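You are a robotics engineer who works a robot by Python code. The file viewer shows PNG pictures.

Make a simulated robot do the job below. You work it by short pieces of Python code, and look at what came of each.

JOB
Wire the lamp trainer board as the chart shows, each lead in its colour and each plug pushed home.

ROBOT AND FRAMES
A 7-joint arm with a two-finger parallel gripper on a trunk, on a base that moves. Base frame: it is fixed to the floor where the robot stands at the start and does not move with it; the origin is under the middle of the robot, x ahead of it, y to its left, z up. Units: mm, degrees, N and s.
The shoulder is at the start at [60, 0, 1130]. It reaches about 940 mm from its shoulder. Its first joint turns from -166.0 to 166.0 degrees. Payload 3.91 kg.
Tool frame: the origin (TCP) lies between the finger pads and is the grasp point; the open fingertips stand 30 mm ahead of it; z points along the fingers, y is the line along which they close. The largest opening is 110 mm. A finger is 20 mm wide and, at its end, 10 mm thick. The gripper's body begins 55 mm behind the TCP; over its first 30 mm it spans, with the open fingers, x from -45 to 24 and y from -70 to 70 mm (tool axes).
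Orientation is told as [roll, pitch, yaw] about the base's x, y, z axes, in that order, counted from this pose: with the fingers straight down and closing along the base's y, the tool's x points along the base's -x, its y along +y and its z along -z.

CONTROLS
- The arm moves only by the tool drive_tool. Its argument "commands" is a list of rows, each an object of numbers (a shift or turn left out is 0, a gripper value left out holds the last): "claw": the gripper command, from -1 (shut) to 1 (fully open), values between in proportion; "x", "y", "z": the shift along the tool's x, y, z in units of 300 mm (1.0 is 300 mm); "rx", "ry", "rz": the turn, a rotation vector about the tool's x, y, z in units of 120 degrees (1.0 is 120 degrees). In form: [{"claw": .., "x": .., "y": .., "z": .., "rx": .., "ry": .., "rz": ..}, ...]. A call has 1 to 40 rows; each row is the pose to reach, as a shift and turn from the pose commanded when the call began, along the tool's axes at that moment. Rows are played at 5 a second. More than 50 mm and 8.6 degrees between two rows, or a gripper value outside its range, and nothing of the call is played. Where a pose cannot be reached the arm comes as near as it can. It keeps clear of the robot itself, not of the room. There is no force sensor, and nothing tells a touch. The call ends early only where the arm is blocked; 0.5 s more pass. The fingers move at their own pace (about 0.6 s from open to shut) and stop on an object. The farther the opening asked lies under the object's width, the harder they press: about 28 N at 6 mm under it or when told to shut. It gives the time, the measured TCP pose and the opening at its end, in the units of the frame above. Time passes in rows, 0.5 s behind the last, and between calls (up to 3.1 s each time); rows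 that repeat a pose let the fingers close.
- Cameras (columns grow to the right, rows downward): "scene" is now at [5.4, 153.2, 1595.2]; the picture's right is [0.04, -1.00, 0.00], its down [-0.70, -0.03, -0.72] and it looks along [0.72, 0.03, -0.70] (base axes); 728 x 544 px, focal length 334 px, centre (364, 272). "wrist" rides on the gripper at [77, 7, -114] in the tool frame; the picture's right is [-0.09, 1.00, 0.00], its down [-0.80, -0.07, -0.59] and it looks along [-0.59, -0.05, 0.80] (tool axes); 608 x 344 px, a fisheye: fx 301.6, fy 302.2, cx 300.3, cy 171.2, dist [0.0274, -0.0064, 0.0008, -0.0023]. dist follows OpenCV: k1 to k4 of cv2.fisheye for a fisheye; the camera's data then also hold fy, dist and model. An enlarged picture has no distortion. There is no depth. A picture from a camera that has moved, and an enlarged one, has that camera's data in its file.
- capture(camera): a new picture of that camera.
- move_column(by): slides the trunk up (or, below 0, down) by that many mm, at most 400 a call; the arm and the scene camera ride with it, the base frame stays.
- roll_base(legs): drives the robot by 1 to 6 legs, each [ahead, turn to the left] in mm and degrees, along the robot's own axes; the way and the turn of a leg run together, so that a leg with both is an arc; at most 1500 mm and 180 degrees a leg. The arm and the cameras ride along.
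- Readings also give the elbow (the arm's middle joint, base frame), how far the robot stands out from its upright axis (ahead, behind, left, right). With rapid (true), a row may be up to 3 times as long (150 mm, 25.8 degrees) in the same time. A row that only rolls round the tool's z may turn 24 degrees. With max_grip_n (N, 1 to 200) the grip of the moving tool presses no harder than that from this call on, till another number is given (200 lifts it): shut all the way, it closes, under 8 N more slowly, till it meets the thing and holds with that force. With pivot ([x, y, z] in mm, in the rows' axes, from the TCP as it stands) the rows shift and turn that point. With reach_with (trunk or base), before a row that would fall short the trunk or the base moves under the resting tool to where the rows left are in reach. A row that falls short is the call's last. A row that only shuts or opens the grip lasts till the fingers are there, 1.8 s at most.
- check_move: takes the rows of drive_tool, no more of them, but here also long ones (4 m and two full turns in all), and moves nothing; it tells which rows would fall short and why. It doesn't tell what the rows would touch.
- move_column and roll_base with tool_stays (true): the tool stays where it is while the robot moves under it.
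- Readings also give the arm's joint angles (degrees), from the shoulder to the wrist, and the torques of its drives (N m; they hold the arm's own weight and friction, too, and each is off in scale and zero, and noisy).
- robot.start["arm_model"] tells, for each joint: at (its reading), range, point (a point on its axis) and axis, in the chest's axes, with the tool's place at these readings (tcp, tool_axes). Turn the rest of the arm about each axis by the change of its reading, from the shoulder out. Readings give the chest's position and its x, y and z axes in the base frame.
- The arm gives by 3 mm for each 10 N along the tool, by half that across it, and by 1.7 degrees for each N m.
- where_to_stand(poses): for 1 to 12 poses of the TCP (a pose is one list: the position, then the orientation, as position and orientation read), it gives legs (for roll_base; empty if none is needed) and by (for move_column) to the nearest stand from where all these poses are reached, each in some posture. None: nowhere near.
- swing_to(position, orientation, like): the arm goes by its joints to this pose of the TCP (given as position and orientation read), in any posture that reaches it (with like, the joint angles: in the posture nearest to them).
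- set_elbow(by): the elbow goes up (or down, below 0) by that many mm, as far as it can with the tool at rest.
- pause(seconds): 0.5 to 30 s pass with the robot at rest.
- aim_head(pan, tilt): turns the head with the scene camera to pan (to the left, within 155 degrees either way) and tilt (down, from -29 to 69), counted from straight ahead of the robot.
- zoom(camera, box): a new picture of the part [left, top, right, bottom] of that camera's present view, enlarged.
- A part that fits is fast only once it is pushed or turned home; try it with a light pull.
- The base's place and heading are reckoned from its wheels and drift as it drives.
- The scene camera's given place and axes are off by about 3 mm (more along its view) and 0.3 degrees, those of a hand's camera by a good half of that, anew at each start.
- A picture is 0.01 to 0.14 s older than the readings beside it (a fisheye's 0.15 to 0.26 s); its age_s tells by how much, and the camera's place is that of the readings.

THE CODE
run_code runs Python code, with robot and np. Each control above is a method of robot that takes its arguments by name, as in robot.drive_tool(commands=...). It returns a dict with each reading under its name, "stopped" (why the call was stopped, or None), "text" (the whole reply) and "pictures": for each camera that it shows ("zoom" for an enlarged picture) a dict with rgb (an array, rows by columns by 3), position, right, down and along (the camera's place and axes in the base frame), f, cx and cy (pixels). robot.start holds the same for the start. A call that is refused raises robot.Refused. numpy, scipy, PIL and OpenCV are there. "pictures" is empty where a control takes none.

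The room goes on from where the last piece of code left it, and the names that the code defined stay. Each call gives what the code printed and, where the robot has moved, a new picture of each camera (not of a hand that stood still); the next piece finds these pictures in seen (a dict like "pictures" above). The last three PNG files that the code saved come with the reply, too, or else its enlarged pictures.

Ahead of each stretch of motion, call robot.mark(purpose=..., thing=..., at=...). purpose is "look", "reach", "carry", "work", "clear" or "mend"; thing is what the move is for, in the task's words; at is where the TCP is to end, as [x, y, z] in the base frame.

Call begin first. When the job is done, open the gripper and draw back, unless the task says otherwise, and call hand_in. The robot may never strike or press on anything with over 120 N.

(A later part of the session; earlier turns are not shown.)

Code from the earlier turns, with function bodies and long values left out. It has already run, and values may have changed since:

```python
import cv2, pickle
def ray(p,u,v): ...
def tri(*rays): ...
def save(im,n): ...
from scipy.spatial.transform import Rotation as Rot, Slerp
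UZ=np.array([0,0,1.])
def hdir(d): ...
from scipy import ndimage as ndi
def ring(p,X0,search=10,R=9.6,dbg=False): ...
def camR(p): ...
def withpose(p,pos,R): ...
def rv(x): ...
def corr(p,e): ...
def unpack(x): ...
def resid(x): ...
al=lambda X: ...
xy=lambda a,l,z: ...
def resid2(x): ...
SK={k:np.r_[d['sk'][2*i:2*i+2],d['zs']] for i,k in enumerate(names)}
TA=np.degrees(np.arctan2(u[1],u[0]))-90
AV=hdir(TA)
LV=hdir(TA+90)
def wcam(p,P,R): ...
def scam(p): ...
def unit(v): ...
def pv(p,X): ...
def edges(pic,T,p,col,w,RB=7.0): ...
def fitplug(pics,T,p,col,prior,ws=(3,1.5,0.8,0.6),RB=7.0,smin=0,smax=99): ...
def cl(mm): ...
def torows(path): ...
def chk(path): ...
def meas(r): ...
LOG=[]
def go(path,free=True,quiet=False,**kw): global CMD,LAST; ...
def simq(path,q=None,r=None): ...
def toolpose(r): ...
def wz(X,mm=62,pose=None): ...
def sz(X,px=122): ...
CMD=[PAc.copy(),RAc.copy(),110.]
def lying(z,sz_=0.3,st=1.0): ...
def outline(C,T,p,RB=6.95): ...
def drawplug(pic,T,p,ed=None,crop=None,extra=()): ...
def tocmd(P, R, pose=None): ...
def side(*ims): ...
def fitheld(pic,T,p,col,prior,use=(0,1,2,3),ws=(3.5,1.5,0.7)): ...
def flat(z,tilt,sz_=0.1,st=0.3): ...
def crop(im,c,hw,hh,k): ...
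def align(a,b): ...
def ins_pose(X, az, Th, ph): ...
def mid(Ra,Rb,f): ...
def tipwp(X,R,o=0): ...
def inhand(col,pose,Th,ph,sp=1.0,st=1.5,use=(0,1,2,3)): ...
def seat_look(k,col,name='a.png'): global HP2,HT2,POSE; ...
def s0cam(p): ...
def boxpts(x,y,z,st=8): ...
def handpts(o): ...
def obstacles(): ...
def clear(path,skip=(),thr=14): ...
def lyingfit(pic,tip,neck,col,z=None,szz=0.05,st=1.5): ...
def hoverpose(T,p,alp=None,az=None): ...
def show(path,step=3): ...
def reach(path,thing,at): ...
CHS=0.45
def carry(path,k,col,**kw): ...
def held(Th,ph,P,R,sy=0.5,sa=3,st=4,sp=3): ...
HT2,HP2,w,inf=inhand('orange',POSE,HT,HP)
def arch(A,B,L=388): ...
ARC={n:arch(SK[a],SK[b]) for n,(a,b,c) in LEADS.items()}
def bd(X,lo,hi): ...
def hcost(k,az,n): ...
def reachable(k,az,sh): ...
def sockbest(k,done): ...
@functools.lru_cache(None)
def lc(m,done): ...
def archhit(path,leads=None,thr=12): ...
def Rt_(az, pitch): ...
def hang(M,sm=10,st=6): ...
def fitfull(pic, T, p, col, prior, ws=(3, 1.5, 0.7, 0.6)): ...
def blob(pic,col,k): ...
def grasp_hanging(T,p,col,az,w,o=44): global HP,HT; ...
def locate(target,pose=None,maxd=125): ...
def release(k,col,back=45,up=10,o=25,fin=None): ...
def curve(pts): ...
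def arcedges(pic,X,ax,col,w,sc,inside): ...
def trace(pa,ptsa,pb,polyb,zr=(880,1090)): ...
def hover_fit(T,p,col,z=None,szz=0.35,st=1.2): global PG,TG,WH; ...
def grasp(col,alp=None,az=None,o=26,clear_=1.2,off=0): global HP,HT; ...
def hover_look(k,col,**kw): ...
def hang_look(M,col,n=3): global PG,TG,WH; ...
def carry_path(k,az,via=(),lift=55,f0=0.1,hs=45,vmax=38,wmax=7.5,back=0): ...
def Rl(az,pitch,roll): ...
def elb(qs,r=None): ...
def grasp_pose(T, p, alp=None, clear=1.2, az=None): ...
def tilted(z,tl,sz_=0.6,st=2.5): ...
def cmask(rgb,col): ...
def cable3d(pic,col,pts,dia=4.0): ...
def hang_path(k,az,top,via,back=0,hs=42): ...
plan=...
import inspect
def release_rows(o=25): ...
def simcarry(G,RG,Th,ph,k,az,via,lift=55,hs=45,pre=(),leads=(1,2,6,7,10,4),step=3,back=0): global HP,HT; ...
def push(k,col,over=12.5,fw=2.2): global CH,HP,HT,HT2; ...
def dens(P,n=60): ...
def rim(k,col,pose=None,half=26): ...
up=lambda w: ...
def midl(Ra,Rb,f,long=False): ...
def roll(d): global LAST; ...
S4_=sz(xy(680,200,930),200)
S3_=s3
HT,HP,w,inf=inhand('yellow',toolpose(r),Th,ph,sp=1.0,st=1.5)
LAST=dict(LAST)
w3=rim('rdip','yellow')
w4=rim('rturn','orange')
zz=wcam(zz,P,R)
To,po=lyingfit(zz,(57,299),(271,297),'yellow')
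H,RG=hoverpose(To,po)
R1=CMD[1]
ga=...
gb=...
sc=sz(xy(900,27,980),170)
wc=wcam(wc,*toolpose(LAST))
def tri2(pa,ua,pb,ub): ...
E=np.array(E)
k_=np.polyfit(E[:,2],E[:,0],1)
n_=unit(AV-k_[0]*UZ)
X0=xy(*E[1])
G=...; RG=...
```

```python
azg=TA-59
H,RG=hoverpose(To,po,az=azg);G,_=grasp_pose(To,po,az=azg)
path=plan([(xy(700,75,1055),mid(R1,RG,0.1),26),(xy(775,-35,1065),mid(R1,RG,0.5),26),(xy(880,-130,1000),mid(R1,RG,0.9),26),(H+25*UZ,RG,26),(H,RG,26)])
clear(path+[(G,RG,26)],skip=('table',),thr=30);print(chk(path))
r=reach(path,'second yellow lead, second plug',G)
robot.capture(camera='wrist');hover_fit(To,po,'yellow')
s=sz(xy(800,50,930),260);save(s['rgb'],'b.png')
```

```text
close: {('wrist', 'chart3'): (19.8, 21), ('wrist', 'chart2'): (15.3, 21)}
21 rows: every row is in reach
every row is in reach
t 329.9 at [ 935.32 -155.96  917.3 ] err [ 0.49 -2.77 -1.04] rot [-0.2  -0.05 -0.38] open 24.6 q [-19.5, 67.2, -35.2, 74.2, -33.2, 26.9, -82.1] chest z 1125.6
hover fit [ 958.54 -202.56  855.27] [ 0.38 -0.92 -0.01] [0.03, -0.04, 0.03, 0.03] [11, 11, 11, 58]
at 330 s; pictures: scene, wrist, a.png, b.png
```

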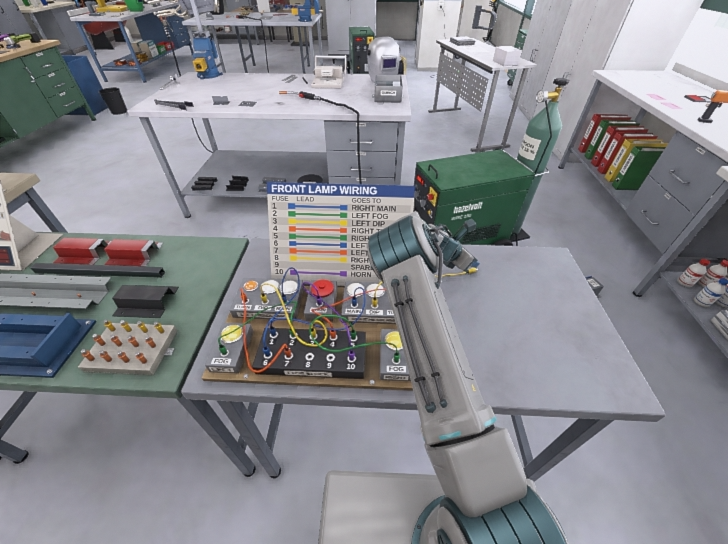

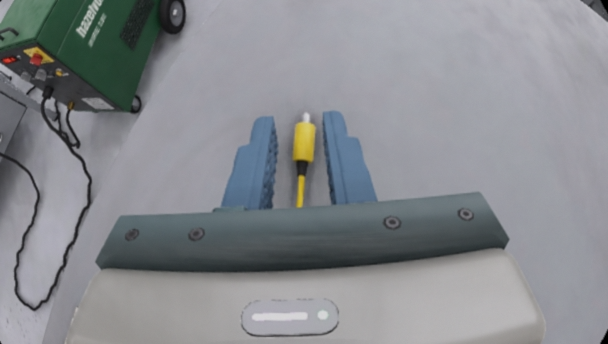

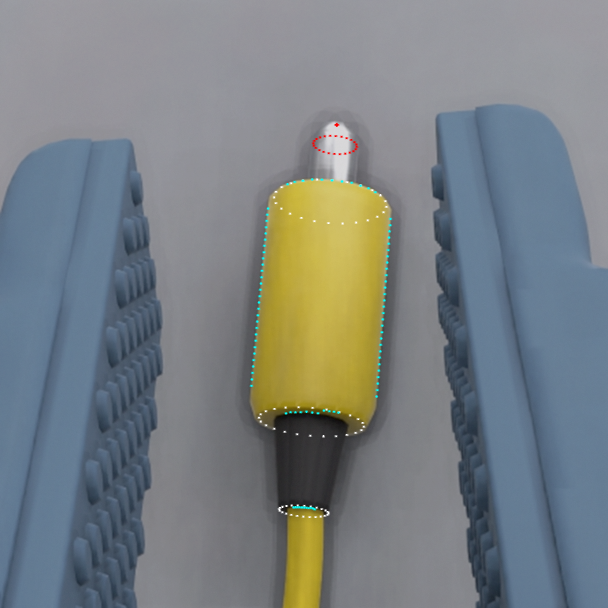

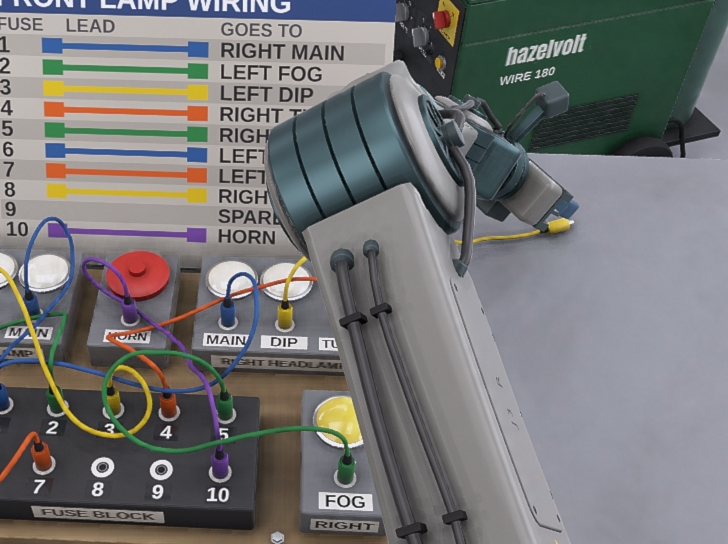

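```python
ARC[5]=dens([(592,70,935),(602,81,950),(600,108,956),(599,139,950),(595,169,942),(595,194,928),(595,219,924),(599,242,926),(608,261,936),(620,271,950),(638,270,962),(652,258,972),(649,234,984),(652,210,980),(655,189,964),(650,175,935)])
grasp('yellow',az=TA-60)
az=5
path=carry_path('f8',az,via=[(xy(850,-130,1010),0.3),(xy(740,0,1080),0.65),(xy(640,140,1075),0.92),(xy(575,255,1010),1.0)],lift=55,f0=0.05,hs=45,back=12);Pe,Re=ins_pose(SK['f8']-9.5*UZ,az,HT,HP)
clear(path+[(Pe,Re,0)],skip=('table','fuse'),thr=22);archhit(path+[(Pe,Re,0)],[1,4,5,7,10],thr=4);show(path+[(Pe,Re,0)],2)
print([int(np.linalg.norm(P+R@(HT-45.6*HP)-SK['rdip']-36*UZ)) for P,R,o in path])
```

```text
t 331.6 at [ 938.66 -160.33  876.7 ] err [-0.49  1.45 -0.62] rot [0.06 0.01 0.  ] open 12.7 q [-18.1, 72.1, -34.7, 70.8, -32.8, 26.2, -79.9] chest z 1125.6
in hand [14.17 -0.18 47.93] [ 0.62 -0.    0.78] moved [ 2.64 -0.08  1.02] [0.0, -0.2, 0.16, 0.11] [11, 11, 11, 29]
close: {('wrist', 'chart3'): (18.1, 0)}
arches: {} of 29
29 rows: every row is in reach
[[ -17.   70.  -32.   71.  -35.   27.  -79.    0.]
 [ -12.   61.  -25.   72.  -36.   33.  -78.    0.]
 [ -13.   49.  -21.   83.  -34.   35.  -70.    0.]
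 [ -15.   38.  -18.   94.  -32.   36.  -59.    0.]
 [ -14.   29.  -15.  100.  -27.   37.  -50.    0.]
 [ -15.   21.  -12.  105.  -22.   38.  -40.    0.]
 [ -17.   14.  -10.  111.  -19.   35.  -26.    0.]
 [ -21.    8.   -9.  120.  -20.   29.   -7.    0.]
 [ -29.    3.   -7.  128.  -30.   23.   24.    0.]
 [ -36.    0.   -2.  134.  -50.   22.   64.    0.]
 [ -43.    4.    3.  136.  -67.   26.   97.    0.]
 [ -51.   15.    3.  136.  -86.   29.  128.    0.]
 [ -50.   25.    4.  135. -103.   31.  147.    0.]
 [ -43.   30.   11.  134. -109.   35.  151.    0.]
 [ -37.   34.   18.  134. -112.   39.  153.    0.]]
[345, 342, 336, 318, 295, 272, 251, 238, 229, 224, 220, 216, 211, 204, 199, 199, 203, 213, 224, 235, 245, 253, 249, 241, 234, 227, 224, 224]
at 332 s; pictures: scene, wrist, a.png
```

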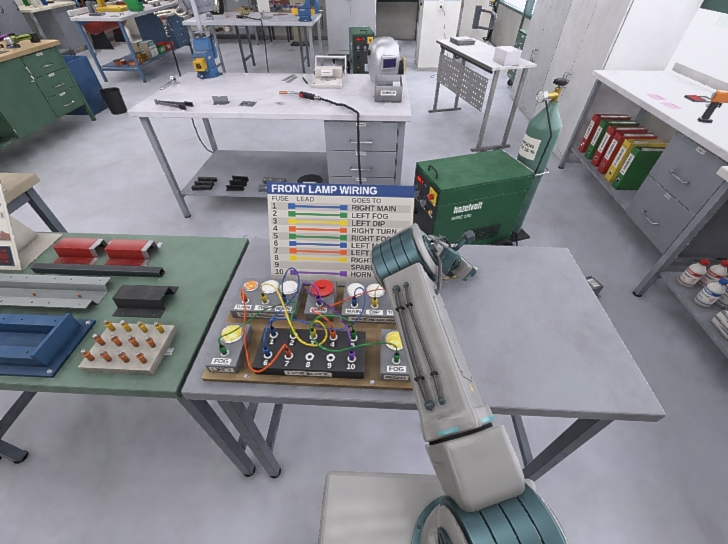

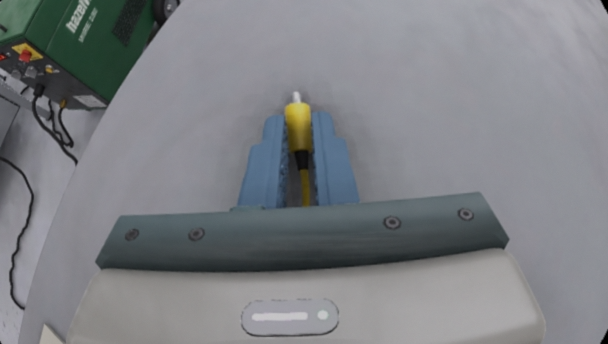

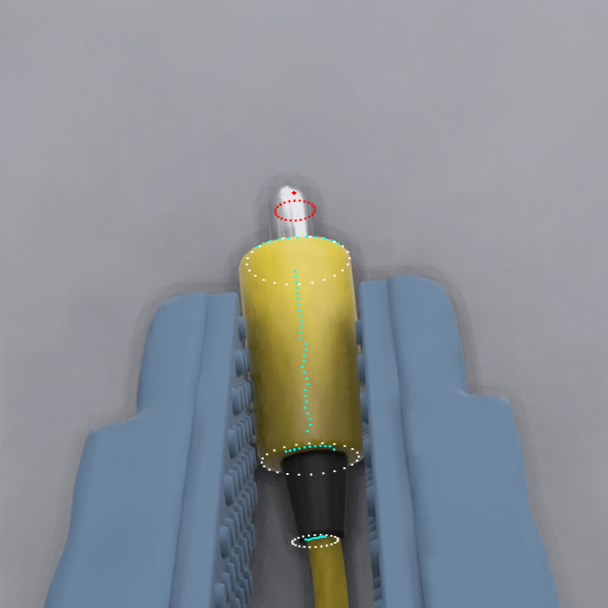

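```python
carry(path,'f8','yellow')
```

```text
t 338.0 at [571.11 273.6  952.9 ] err [ 0.37  1.35 -0.52] rot [-0.12 -0.21 -0.17] open 12.7 q [-75.4, 32.0, -25.6, 133.7, -116.1, 18.2, 165.7] chest z 1123.4
rings [('f8', 9.53, 60), ('f9', 9.54, 60)] fix [ 2.37  0.36 -0.62] [0.05 0.13 0.01] rms 0.38
in hand [14.45 -0.22 47.35] [ 0.64 -0.    0.77] moved [ 0.28 -0.03 -0.58] [-0.0, 0.1, -0.11, 0.24] [11, 11, 11, 22]
tip - socket [-0.07  0.71  7.47] tilt [-0.85 -0.2 ]
at 340 s; pictures: scene, wrist, a.png
```

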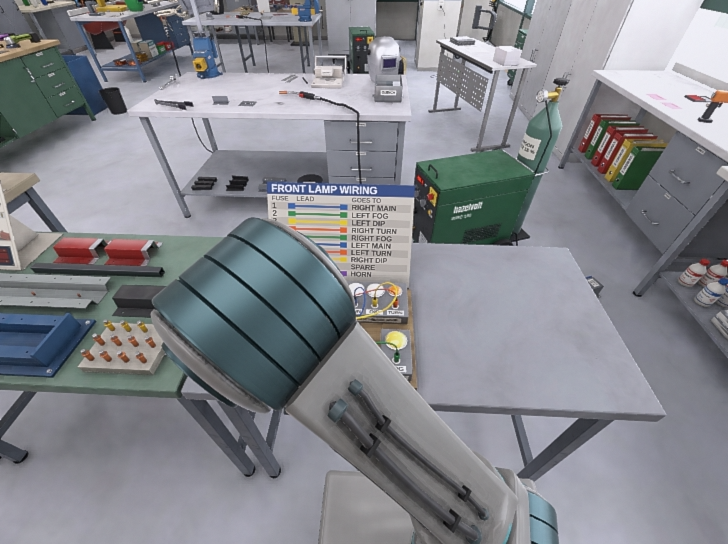

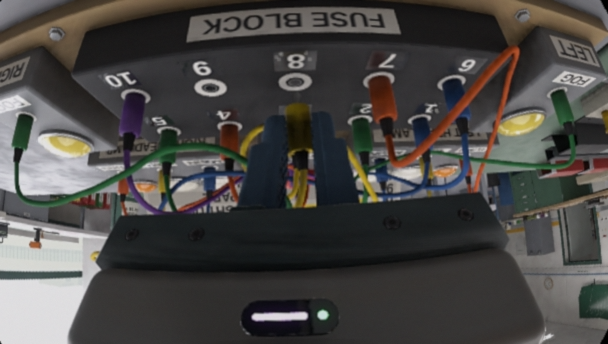

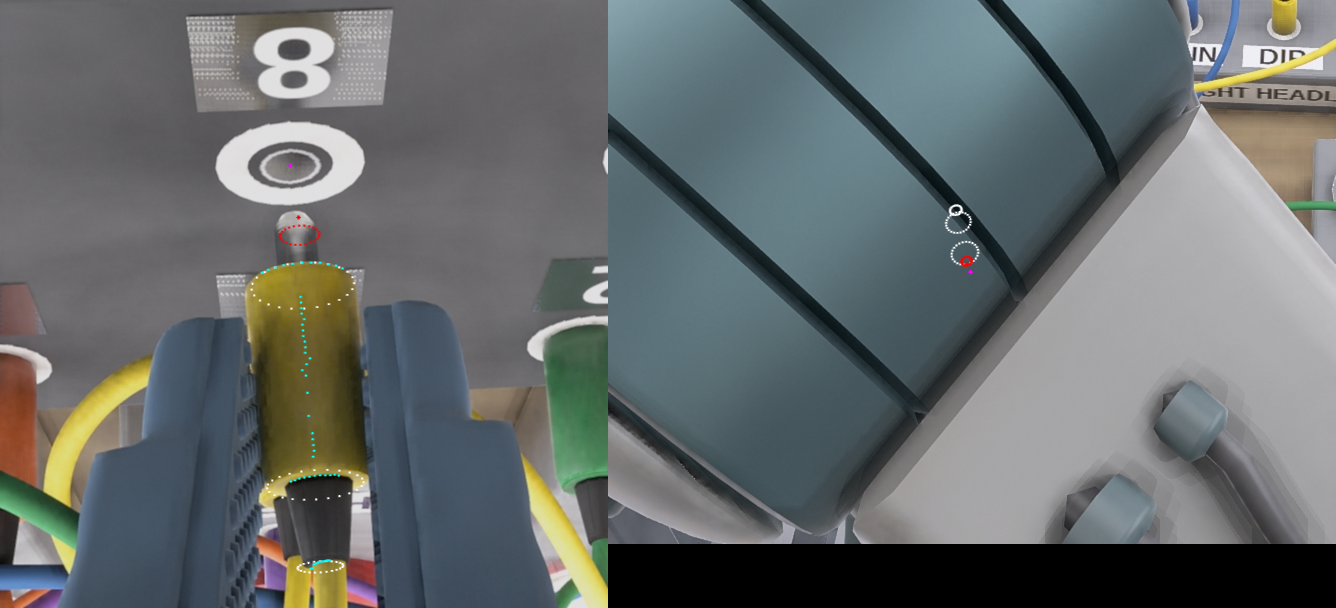

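```python
P,R=POSE
w=wz(P+R@(HT2-22*HP2),52,POSE);sc_=w['f']/((P+R@(HT2-22*HP2)-w['position'])@w['along']);print(sc_)
def loose(T,p):
    t,q=R.T@(T-P),R.T@p;m=t-22*q;m0=HT2-22*HP2
    return np.array([(m[1]+0.1)/0.3,np.degrees(q[1])/2,np.degrees(np.cross(HP2,q)[1])/1.5,(m-m0)[0]/4,(m-m0)[2]/4])
for use in ((0,1,2,3),(0,1,2),(0,1,3)):
    T,p,inf=fitheld(w,P+R@HT2,R@HP2,'yellow',loose,use=use);print(use,R.T@(T-P),np.degrees(R.T@p),inf['res'],al(T-SK['f8']))
im=drawplug(w,P+R@HT2,R@HP2)
save(side(w['rgb'],im),'a.png')
for s_ in (11,12.5,14):
    C=P+R@(HT2-s_*HP2);e=R[:,1];ts=np.arange(-9,9,0.05);uv=pv(w,C+ts[:,None]*e)
    pr=cv2.remap(w['rgb'].astype(np.float32),(uv[:,0]-0.5).astype(np.float32)[None],(uv[:,1]-0.5).astype(np.float32)[None],cv2.INTER_LINEAR)[0]
    g=np.linalg.norm(ndi.gaussian_filter1d(pr,2,axis=0,order=1),axis=1);n=len(ts)
    i=np.argmax(g*(ts<-6)*(ts>-8.3));j=np.argmax(g*(ts>6)*(ts<8.3));print(s_,ts[i].round(2),ts[j].round(2),(ts[j]-ts[i]).round(2))
```

```text
11.369896655798609
(0, 1, 2, 3) [14.34 -0.84 47.9 ] [36.95 -1.31 43.77] [0.01, 0.07, -0.06, 0.03] [0.41 0.13 7.1 ]
(0, 1, 2) [14.64 -0.78 47.01] [36.51 -1.29 44.14] [0.0, 0.01, 0.02] [-0.39  0.12  7.61]
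(0, 1, 3) [14.31 -0.78 47.74] [36.42 -1.17 44.22] [0.01, -0.0, 0.03] [0.33 0.18 7.25]
11 -7.3 6.4 13.7
12.5 -7.25 6.65 13.9
14 -7.25 6.5 13.75
at 340 s; pictures: a.png
```

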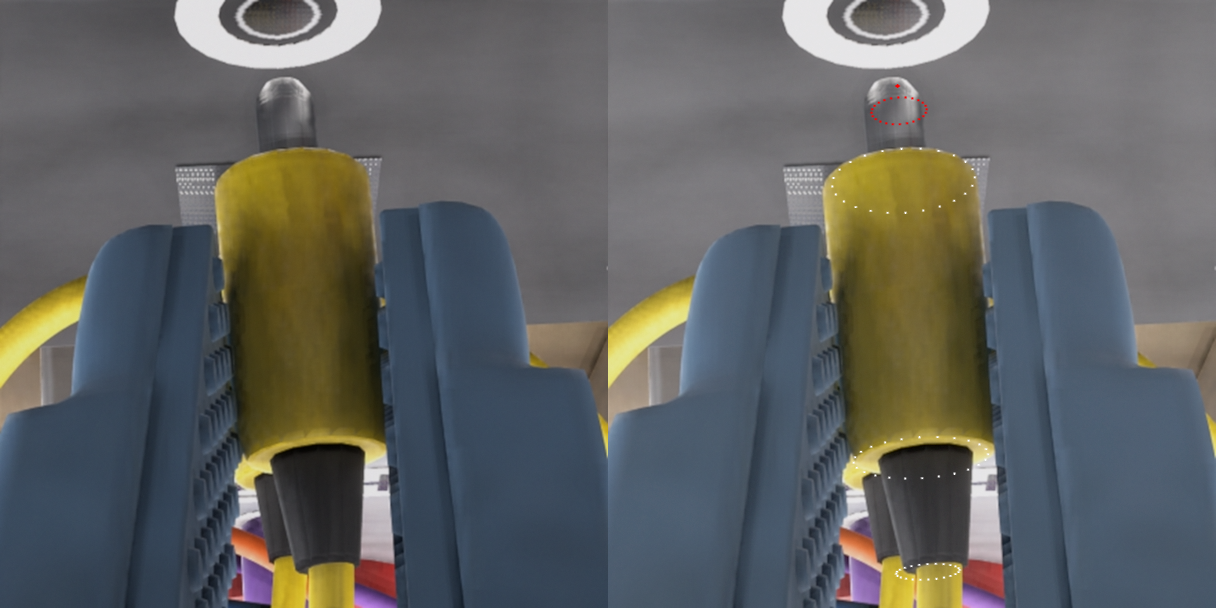

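```python
HT2=np.array([14.15,-0.8,48.1]);HP2=unit([0.637,-0.021,0.771])
push('f8','yellow')
w3=rim('f8','yellow');w4=rim('f7','orange')
for w_,k in((w3,'f8'),(w4,'f7')):print(k,w_['f']/((SK[k]-w_['position'])@w_['along']),np.degrees(np.arcsin(unit(w_['position']-SK[k])[2])))
save(side(up(w3),up(w4)),'b.png')
```

```text
t 342.2 at [571.37 271.42 935.7 ] err [-0.8  -0.27 12.12] rot [ 0.4  -1.54 -0.29] open 12.7 q [-59.6, 33.3, -7.3, 134.7, -121.1, 30.5, 169.4] chest z 1124.0
rings [('f8', 9.52, 36), ('f9', 9.5, 60)] fix [ 1.15  0.89 -1.47] [ 0.13  0.21 -0.02] rms 0.46
in hand [14.39 -0.17 46.33] [ 0.67 -0.    0.74] moved [ 0.02  0.6  -1.22] [-0.01, 0.17, -0.1, 0.08] [11, 11, 11, 29]
front face - socket [0.27 0.2  0.52] tilt [-1.05  1.54] torques [0.53, -1.78, 1.18, -0.45, 0.06, -4.74, -0.03]
Traceback (most recent call last):
  File "code168", line 2, in <module>
    push('f8','yellow')
    ~~~~^^^^^^^^^^^^^^^
  File "code137", line 10, in push
    go([(base+h*UZ+f*fw*hd,Rc,0) for h,f in hs],free=False);robot.capture(camera='wrist');seat_look(k,col)
                                                                                          ~~~~~~~~~^^^^^^^
  File "code21", line 15, in seat_look
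    save(side(drawplug(w,T,p,inf['ed'][0],extra=[SK[k]]),g(w2['rgb'])),name)
                                                         ~^^^^^^^^^^^
TypeError: 'numpy.ndarray' object is not callable
at 342 s; pictures: scene, wrist, 931_zoom.png, 932_zoom.png, 933_zoom.png
```

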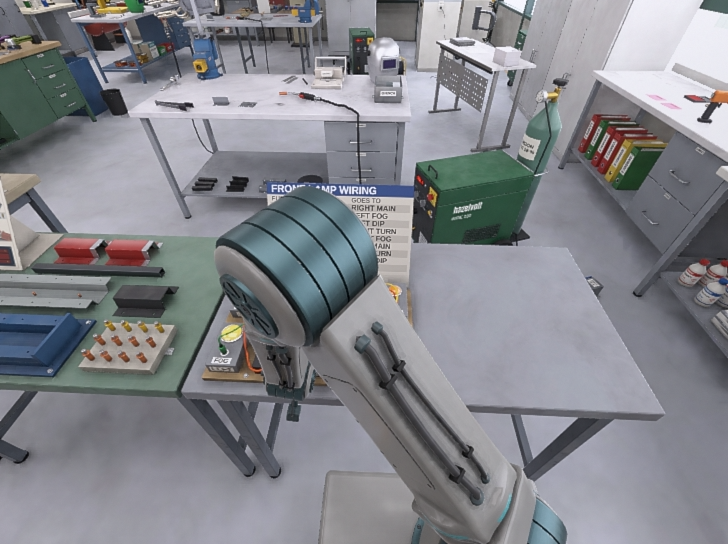

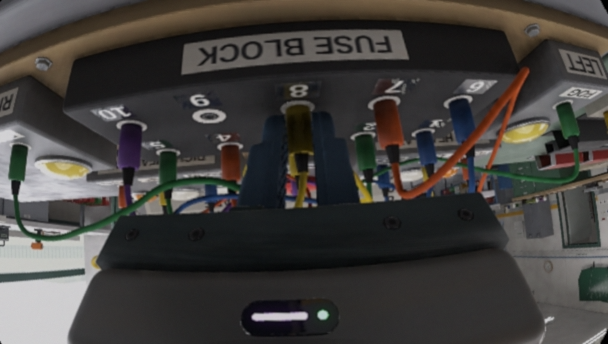

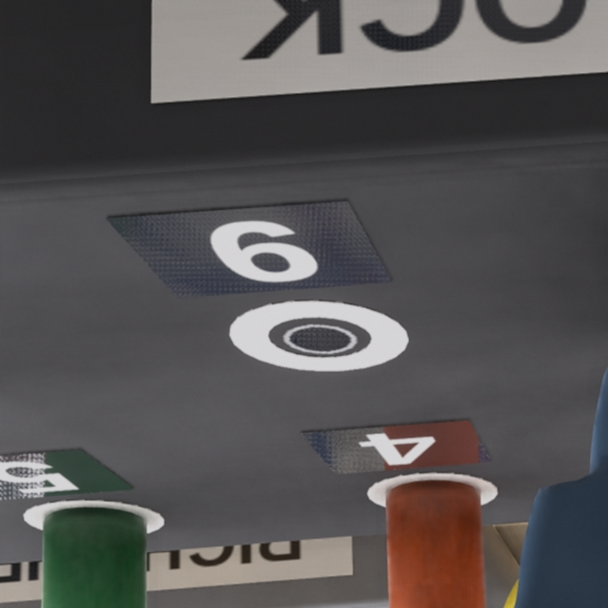

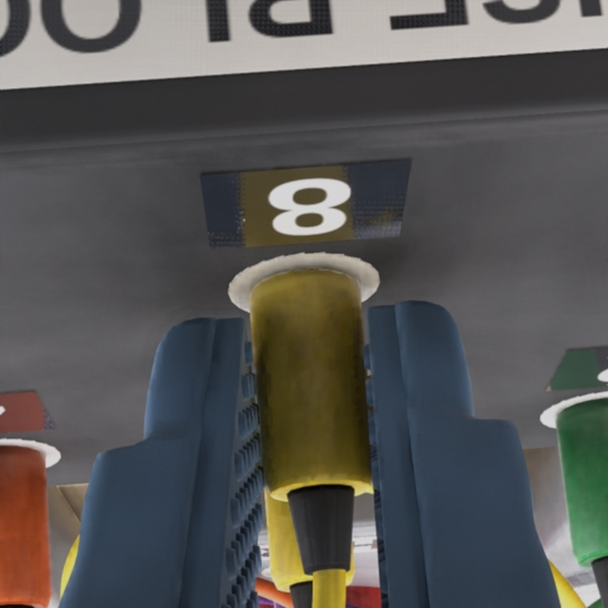

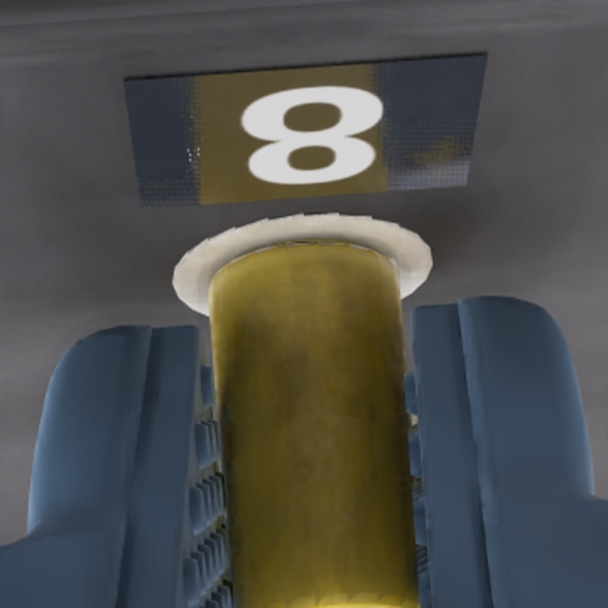

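```python
g=lambda im:im
w3=rim('f8','yellow');w4=rim('f7','orange')
for w_,k in((w3,'f8'),(w4,'f7')):print(k,w_['f']/((SK[k]-w_['position'])@w_['along']),np.degrees(np.arcsin(unit(w_['position']-SK[k])[2])))
save(side(up(w3),up(w4)),'b.png')
print(al(CMD[0]),LAST['joint angles'])
```

```text
f8 13.60701361894085 24.693068767180378
f7 13.47097605480315 23.325437550634668
[572.18 271.69 923.58] [-59.6, 33.3, -7.3, 134.7, -121.1, 30.5, 169.4]
at 342 s; pictures: b.png
```

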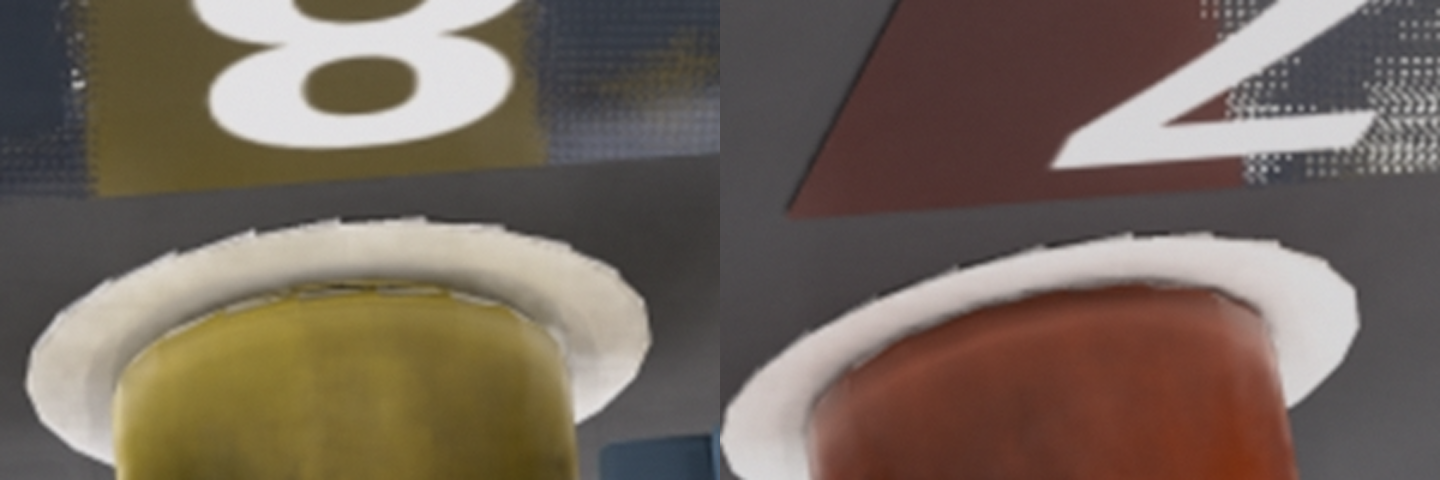

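```python
P_,R_=CMD[0].copy(),CMD[1];h_=hdir(TA+az)
go([(P_+1.2*h_-1.0*UZ,R_,0),(P_+2.0*h_-2.5*UZ,R_,0)],free=False)
robot.capture(camera='wrist')
w3=rim('f8','yellow');w4=rim('f7','orange')
save(side(up(w3),up(w4)),'b.png');save(side(w3['rgb'],w4['rgb']),'a.png')
```

```text
t 342.9 at [571.96 272.8  933.7 ] err [-2.2   0.94 12.62] rot [ 0.41 -1.64 -0.19] open 12.7 q [-56.6, 33.4, -3.9, 134.6, -121.1, 32.2, 168.3] chest z 1124.9
at 343 s; pictures: scene, wrist, b.png, a.png
```

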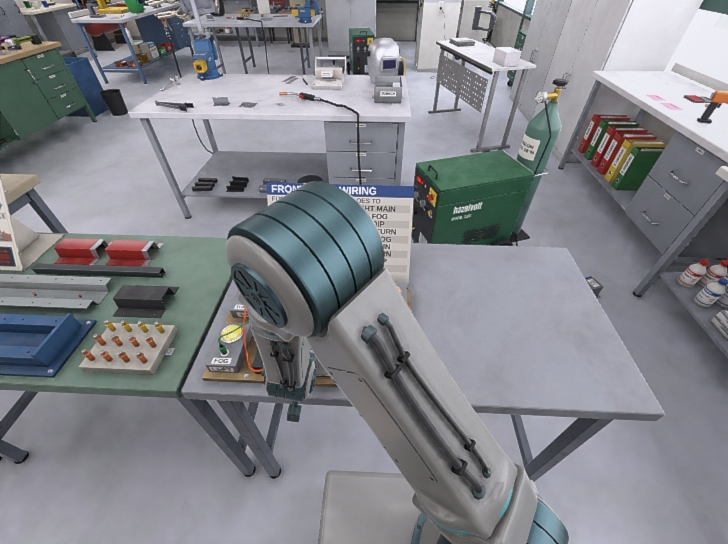

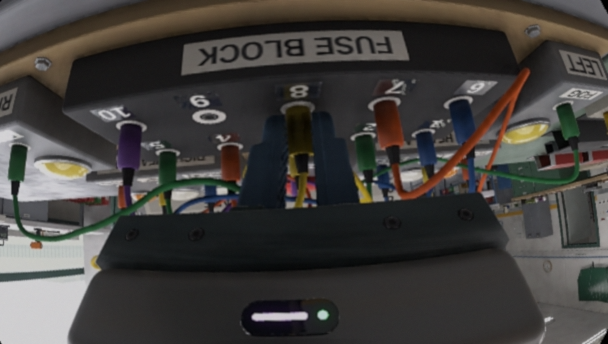

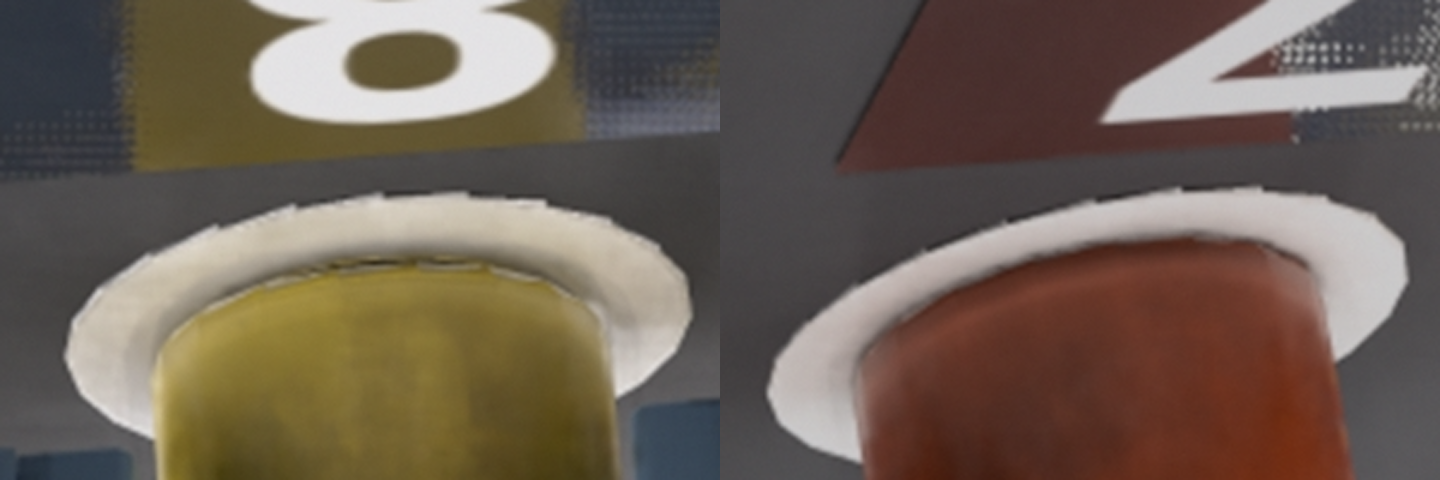

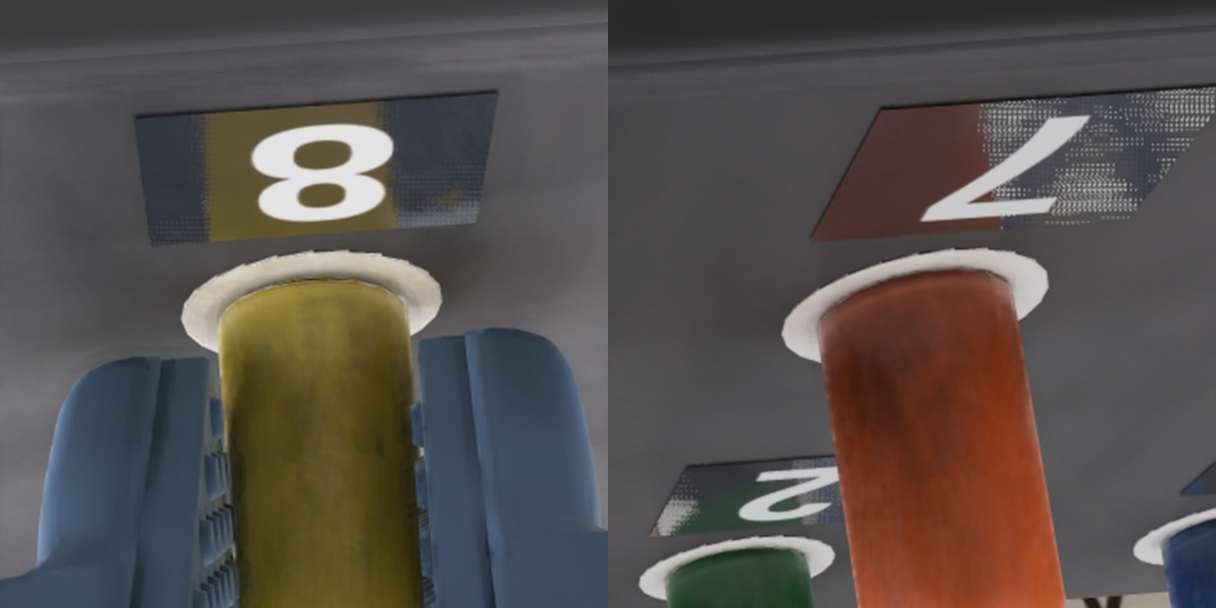

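```python
pose=locate('f8');P,R=pose
w=wz(SK['f8']+18*UZ,56,pose)
T,p,inf=fitheld(w,SK['f8']-9.3*UZ,-UZ,'yellow',lambda T,p:np.r_[(T-8*p-SK['f8'])[:2]/0.2,np.degrees(p[:2])/5],use=(0,1,2,3))
print(al(T-9.5*p-SK['f8']),np.degrees(al(p)[:2]),inf['res'])
w7=wz(SK['f7']+18*UZ,56,pose)
T7,p7,inf7=fitfull(w7,SK['f7']-9.5*UZ,-UZ,'orange',lambda T,p:np.r_[(T-8*p-SK['f7'])[:2]/0.2,np.degrees(p[:2])/5])
print(al(T7-9.5*p7-SK['f7']),np.degrees(al(p7)[:2]),inf7['res'])
save(side(drawplug(w,SK['f8']-9.5*UZ,-UZ),drawplug(w7,SK['f7']-9.5*UZ,-UZ)),'a.png')
```

```text
rings [('f8', 9.52, 36), ('f9', 9.52, 60)] fix [ 0.51 -0.52  0.12] [ 0.14  0.17 -0.04] rms 0.35
[ 0.13 -0.    0.41] [-2.71  1.05] [0.04, 0.04, -0.07, -0.0]
[0.07 0.22 0.21] [0.74 0.45] [0.0, 0.05, -0.05, -0.01]
at 343 s; pictures: a.png
```

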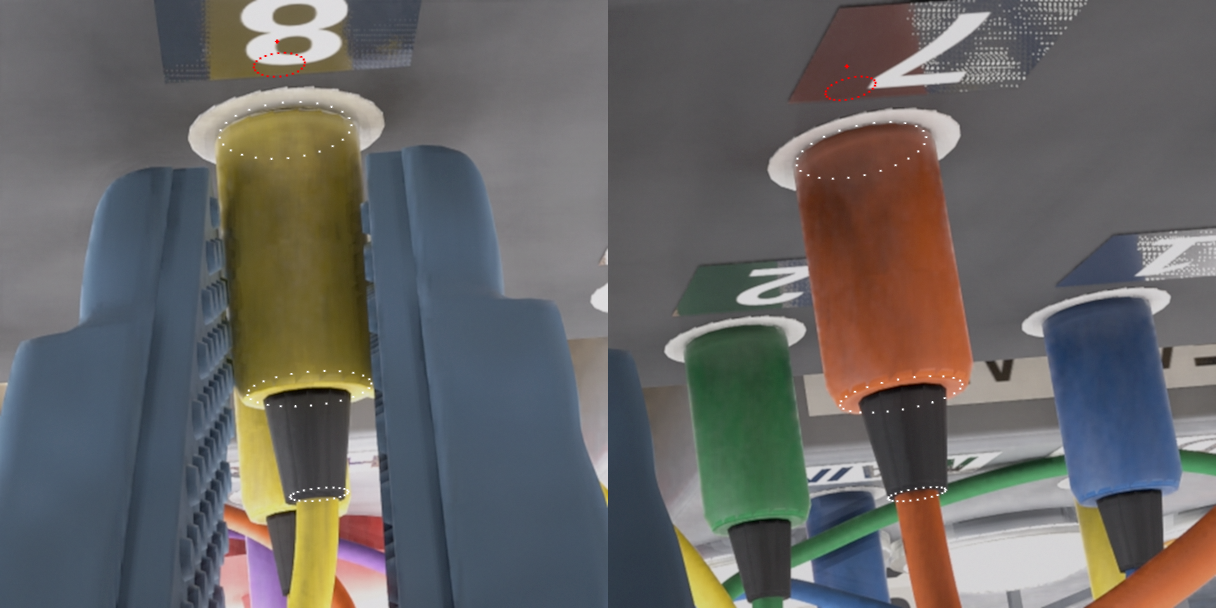

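```python
P_,R_=CMD[0].copy(),CMD[1]
go([(P_-2.2*h_+0.4*LV+0.5*UZ,R_,0),(P_-4.2*h_+0.7*LV+1.0*UZ,R_,0)],free=False)
robot.capture(camera='wrist')
w3=rim('f8','yellow');w4=rim('f7','orange')
save(side(up(w3),up(w4)),'b.png')
pose=locate('f8');w=wz(SK['f8']+18*UZ,56,pose)
T,p,inf=fitheld(w,SK['f8']-9.3*UZ,-UZ,'yellow',lambda T,p:np.r_[(T-8*p-SK['f8'])[:2]/0.2,np.degrees(p[:2])/5],use=(0,1,2,3))
print(al(T-9.5*p-SK['f8']),np.degrees(al(p)[:2]),inf['res'])
```

```text
t 343.6 at [571.74 272.79 933.5 ] err [ 1.76  0.59 11.42] rot [ 0.43 -2.03 -0.19] open 12.6 q [-53.6, 33.4, -0.3, 134.8, -120.0, 34.4, 166.7] chest z 1123.8
rings [('f9', 9.58, 60)] fix [ 0.35 -0.46 -0.31] [-0.01 -0.02  0.  ] rms 0.1
[0.13 0.   0.2 ] [-2.83  1.07] [0.08, 0.04, -0.07, 0.02]
at 344 s; pictures: scene, wrist, b.png
```

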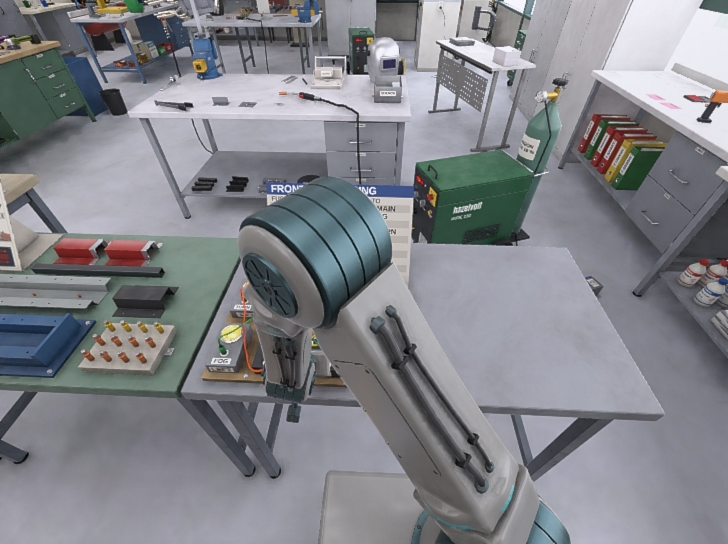

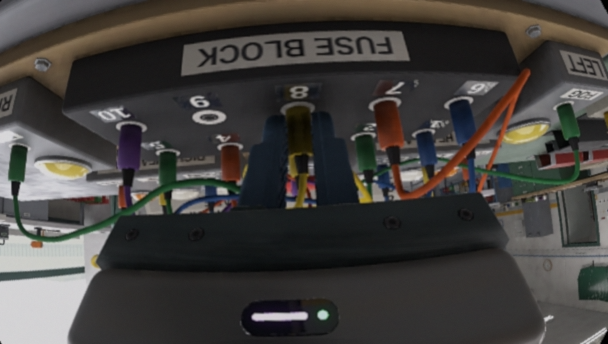

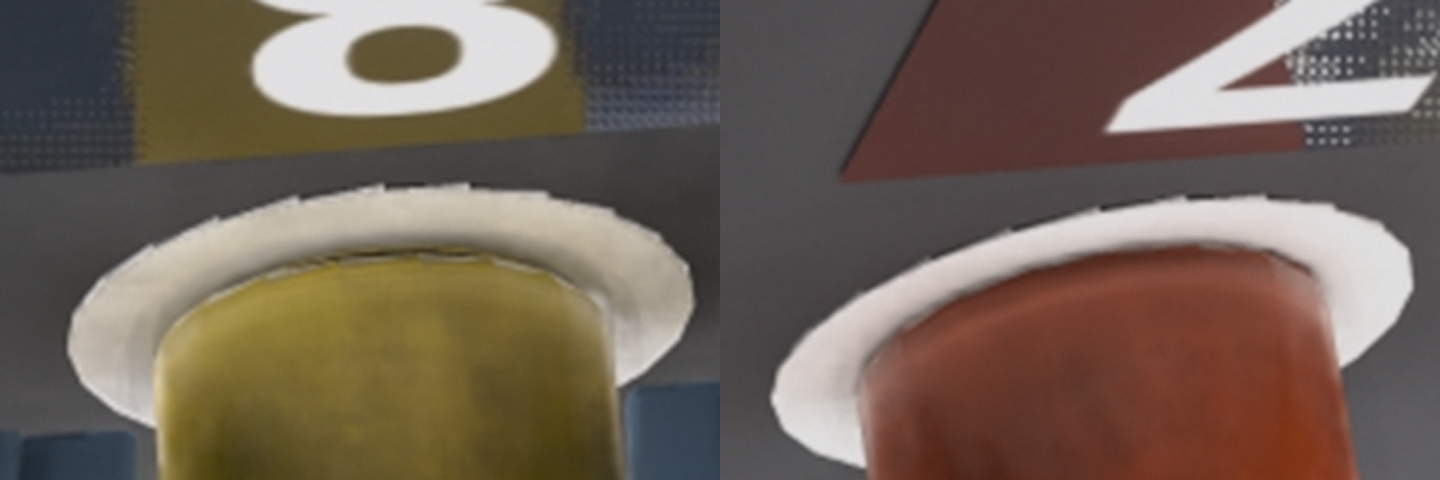

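```python
rel=release_rows(25)
robot.mark(purpose='clear',thing='yellow plug in fuse 8',at=rel[-1][0].round().tolist())
go(rel[1:],free=False)
robot.capture(camera='wrist')
w3=rim('f8','yellow');w4=rim('f7','orange')
save(side(up(w3),up(w4)),'b.png')
pose=locate('f8');w=wz(SK['f8']+18*UZ,56,pose)
T,p,inf=fitfull(w,SK['f8']-9.3*UZ,-UZ,'yellow',lambda T,p:np.r_[(T-8*p-SK['f8'])[:2]/0.2,np.degrees(p[:2])/5])
print(al(T-9.5*p-SK['f8']),np.degrees(al(p)[:2]),inf['res'])
save(drawplug(w,SK['f8']-9.5*UZ,-UZ),'a.png')
```

```text
t 344.8 at [572.52 273.32 934.3 ] err [1.72 0.86 0.3 ] rot [-0.09  0.04 -0.11] open 24.7 q [-53.3, 32.6, -0.7, 134.2, -118.1, 31.5, 163.8] chest z 1123.8
rings [('f9', 9.59, 60)] fix [ 0.56  0.55 -1.33] [-0.   -0.03  0.  ] rms 0.22
[ 0.68  0.08 -0.37] [-4.78  0.28] [0.1, -0.03, -0.02, 0.11]
at 345 s; pictures: scene, wrist, b.png, a.png
```

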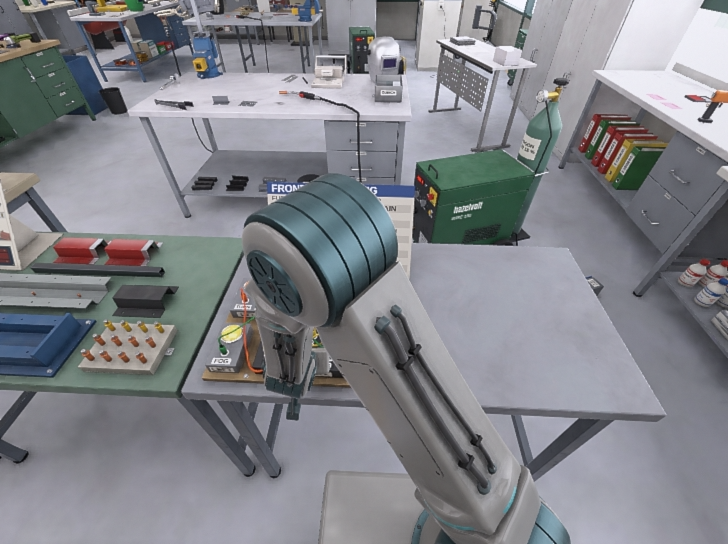

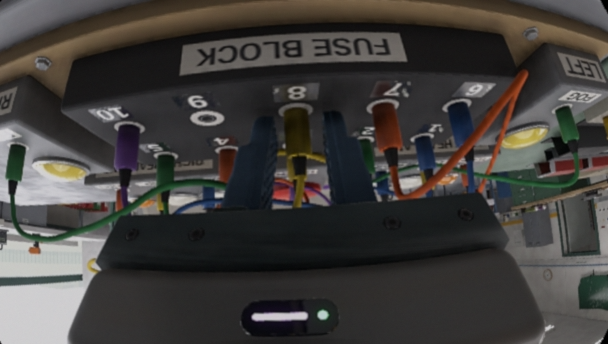

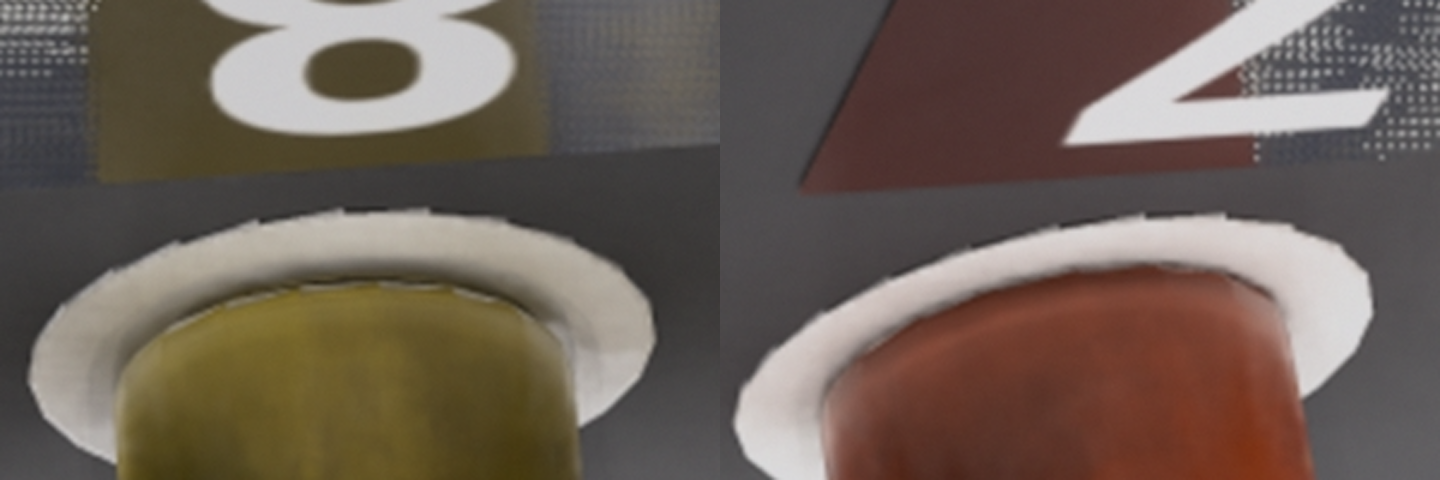

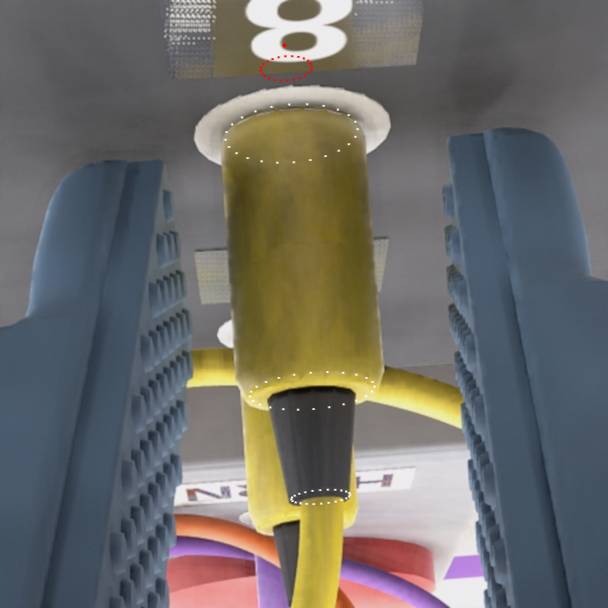

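```python
print([type(x) for x in LOG[-1]])
for e in LOG[-6:]:print([np.round(x,2).tolist() if isinstance(x,(np.ndarray,list,float)) and np.size(x)<12 else type(x).__name__ for x in e])
P,R=pose
def widths(w,k,ss=(3,8,13,18,23)):
    out=[]
    for s_ in ss:
        C=SK[k]+s_*UZ;e=unit(np.cross(UZ,C-w['position']));ts=np.arange(-9.5,9.5,0.03);uv=pv(w,C+ts[:,None]*e)
        rows=[]
        for dz in np.linspace(-1.5,1.5,13):
            uv=pv(w,C+dz*UZ+ts[:,None]*e);rows.append(cv2.remap(w['rgb'].astype(np.float32),(uv[:,0]-0.5).astype(np.float32)[None],(uv[:,1]-0.5).astype(np.float32)[None],cv2.INTER_LINEAR)[0])
        gg=np.linalg.norm(ndi.gaussian_filter1d(np.mean(rows,0),3,axis=0,order=1),axis=1)
        i=np.argmax(gg*(ts<-6)*(ts>-8.3));j=np.argmax(gg*(ts>6)*(ts<8.3));out.append((s_,round(ts[j]-ts[i],2),round((ts[j]+ts[i])/2,2)))
    return out
for k in ('f8','f7','f10'):
    w_=wz(SK[k]+18*UZ,48,pose);print(k,np.array(widths(w_,k)).tolist())
ims=[drawplug(wz(SK[k]+16*UZ,46,pose),SK[k]-9.5*UZ,-UZ) for k in ('f8','f10')];save(side(*ims),'a.png')
```

```text
[<class 'numpy.ndarray'>, <class 'numpy.ndarray'>, <class 'dict'>]
[[926.92, 221.37, 877.32], [[0.52, -0.6, 0.61], [-0.38, -0.8, -0.45], [0.76, -0.0, -0.64]], 'dict']
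[[417.29, 475.12, 953.42], [[-0.69, -0.47, 0.55], [-0.37, 0.88, 0.3], [-0.62, 0.0, -0.78]], 'dict']
[[418.83, 475.16, 923.58], [[-0.69, -0.47, 0.55], [-0.35, 0.88, 0.32], [-0.64, 0.02, -0.77]], 'dict']
[[420.59, 476.11, 921.08], [[-0.69, -0.47, 0.55], [-0.35, 0.88, 0.32], [-0.64, 0.02, -0.77]], 'dict']
[[416.62, 474.77, 922.08], [[-0.69, -0.47, 0.55], [-0.35, 0.88, 0.32], [-0.64, 0.02, -0.77]], 'dict']
[[417.25, 475.33, 934.0], [[-0.69, -0.47, 0.55], [-0.35, 0.88, 0.32], [-0.64, 0.02, -0.77]], 'dict']
f8 [[3.0, 13.68, 0.16], [8.0, 13.59, 0.05], [13.0, 13.83, -0.01], [18.0, 13.53, -0.04], [23.0, 13.68, 0.07]]
f7 [[3.0, 13.89, 0.2], [8.0, 14.01, 0.26], [13.0, 14.01, 0.29], [18.0, 14.1, 0.28], [23.0, 14.07, 0.29]]
f10 [[3.0, 13.83, -0.25], [8.0, 13.92, -0.32], [13.0, 14.04, -0.38], [18.0, 14.04, -0.44], [23.0, 14.7, -0.08]]
at 345 s; pictures: a.png
```

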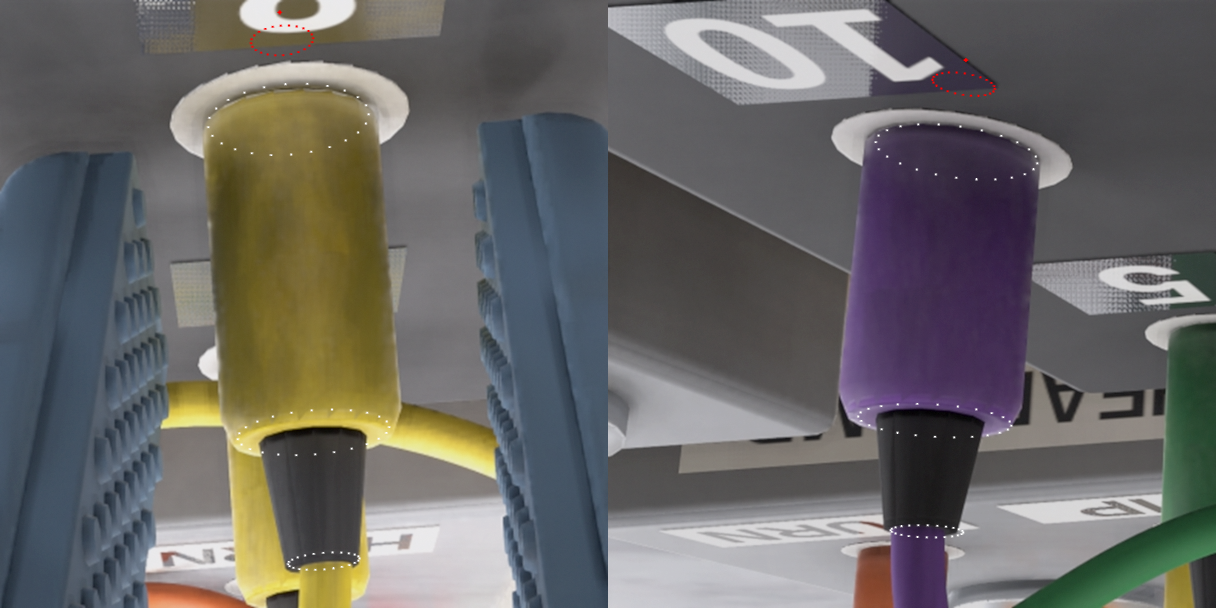

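```python
def f8state(name='b.png'):
    robot.capture(camera='wrist')
    w3=rim('f8','yellow');w4=rim('f7','orange');save(side(up(w3),up(w4)),name)
    pose=locate('f8');w=wz(SK['f8']+16*UZ,46,pose);save(drawplug(w,SK['f8']-9.5*UZ,-UZ),'a.png')
    P,R=pose;print('tip in hand',R.T@(SK['f8']-9.3*UZ-P),'hand pitch',np.degrees(np.arccos(-R[2,2])).round(2),LAST['joint torques']);return pose
P,R=pose;print(R.T@(SK['f8']-9.3*UZ-P))
lat=(SK['f8']+20*UZ-P)@R[:,1]+0.1;print('lateral',lat)
Pg=CMD[0]-2.5*UZ+1.5*h_+lat*R[:,1];Rg=CMD[1]
F=Pg+(SK['f8']-(P-2.5*UZ+1.5*h_+lat*R[:,1]));ax=np.cross(UZ,h_)
turn=lambda deg:(F+rv(-deg*ax)@(Pg-F),rv(-deg*ax)@Rg)
P1,R1_=turn(1.7);P2,R2_=turn(3.3)
robot.mark(purpose='mend',thing='yellow plug in fuse 8',at=P2.round().tolist())
go([(Pg,Rg,25),(Pg,Rg,0),(P1-1*UZ,R1_,0),(P2-2.5*UZ,R2_,0)],free=False)
pose=f8state()
```

```text
[13.28 -1.77 45.39]
lateral -1.0821701704126376
t 346.1 at [571.24 272.89 932.3 ] err [0.65 1.53 4.36] rot [ 0.33 -0.44 -0.01] open 12.4 q [-53.3, 34.1, 0.6, 135.5, -121.9, 37.2, 169.0] chest z 1125.0
rings [] fix [0. 0. 0.] [0. 0. 0.] rms 0.0
tip in hand [14.4  -1.28 45.24] hand pitch 43.34 [0.43, -9.67, -0.04, -3.18, 0.04, -0.66, -0.07]
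at 346 s; pictures: scene, wrist, b.png, a.png
```

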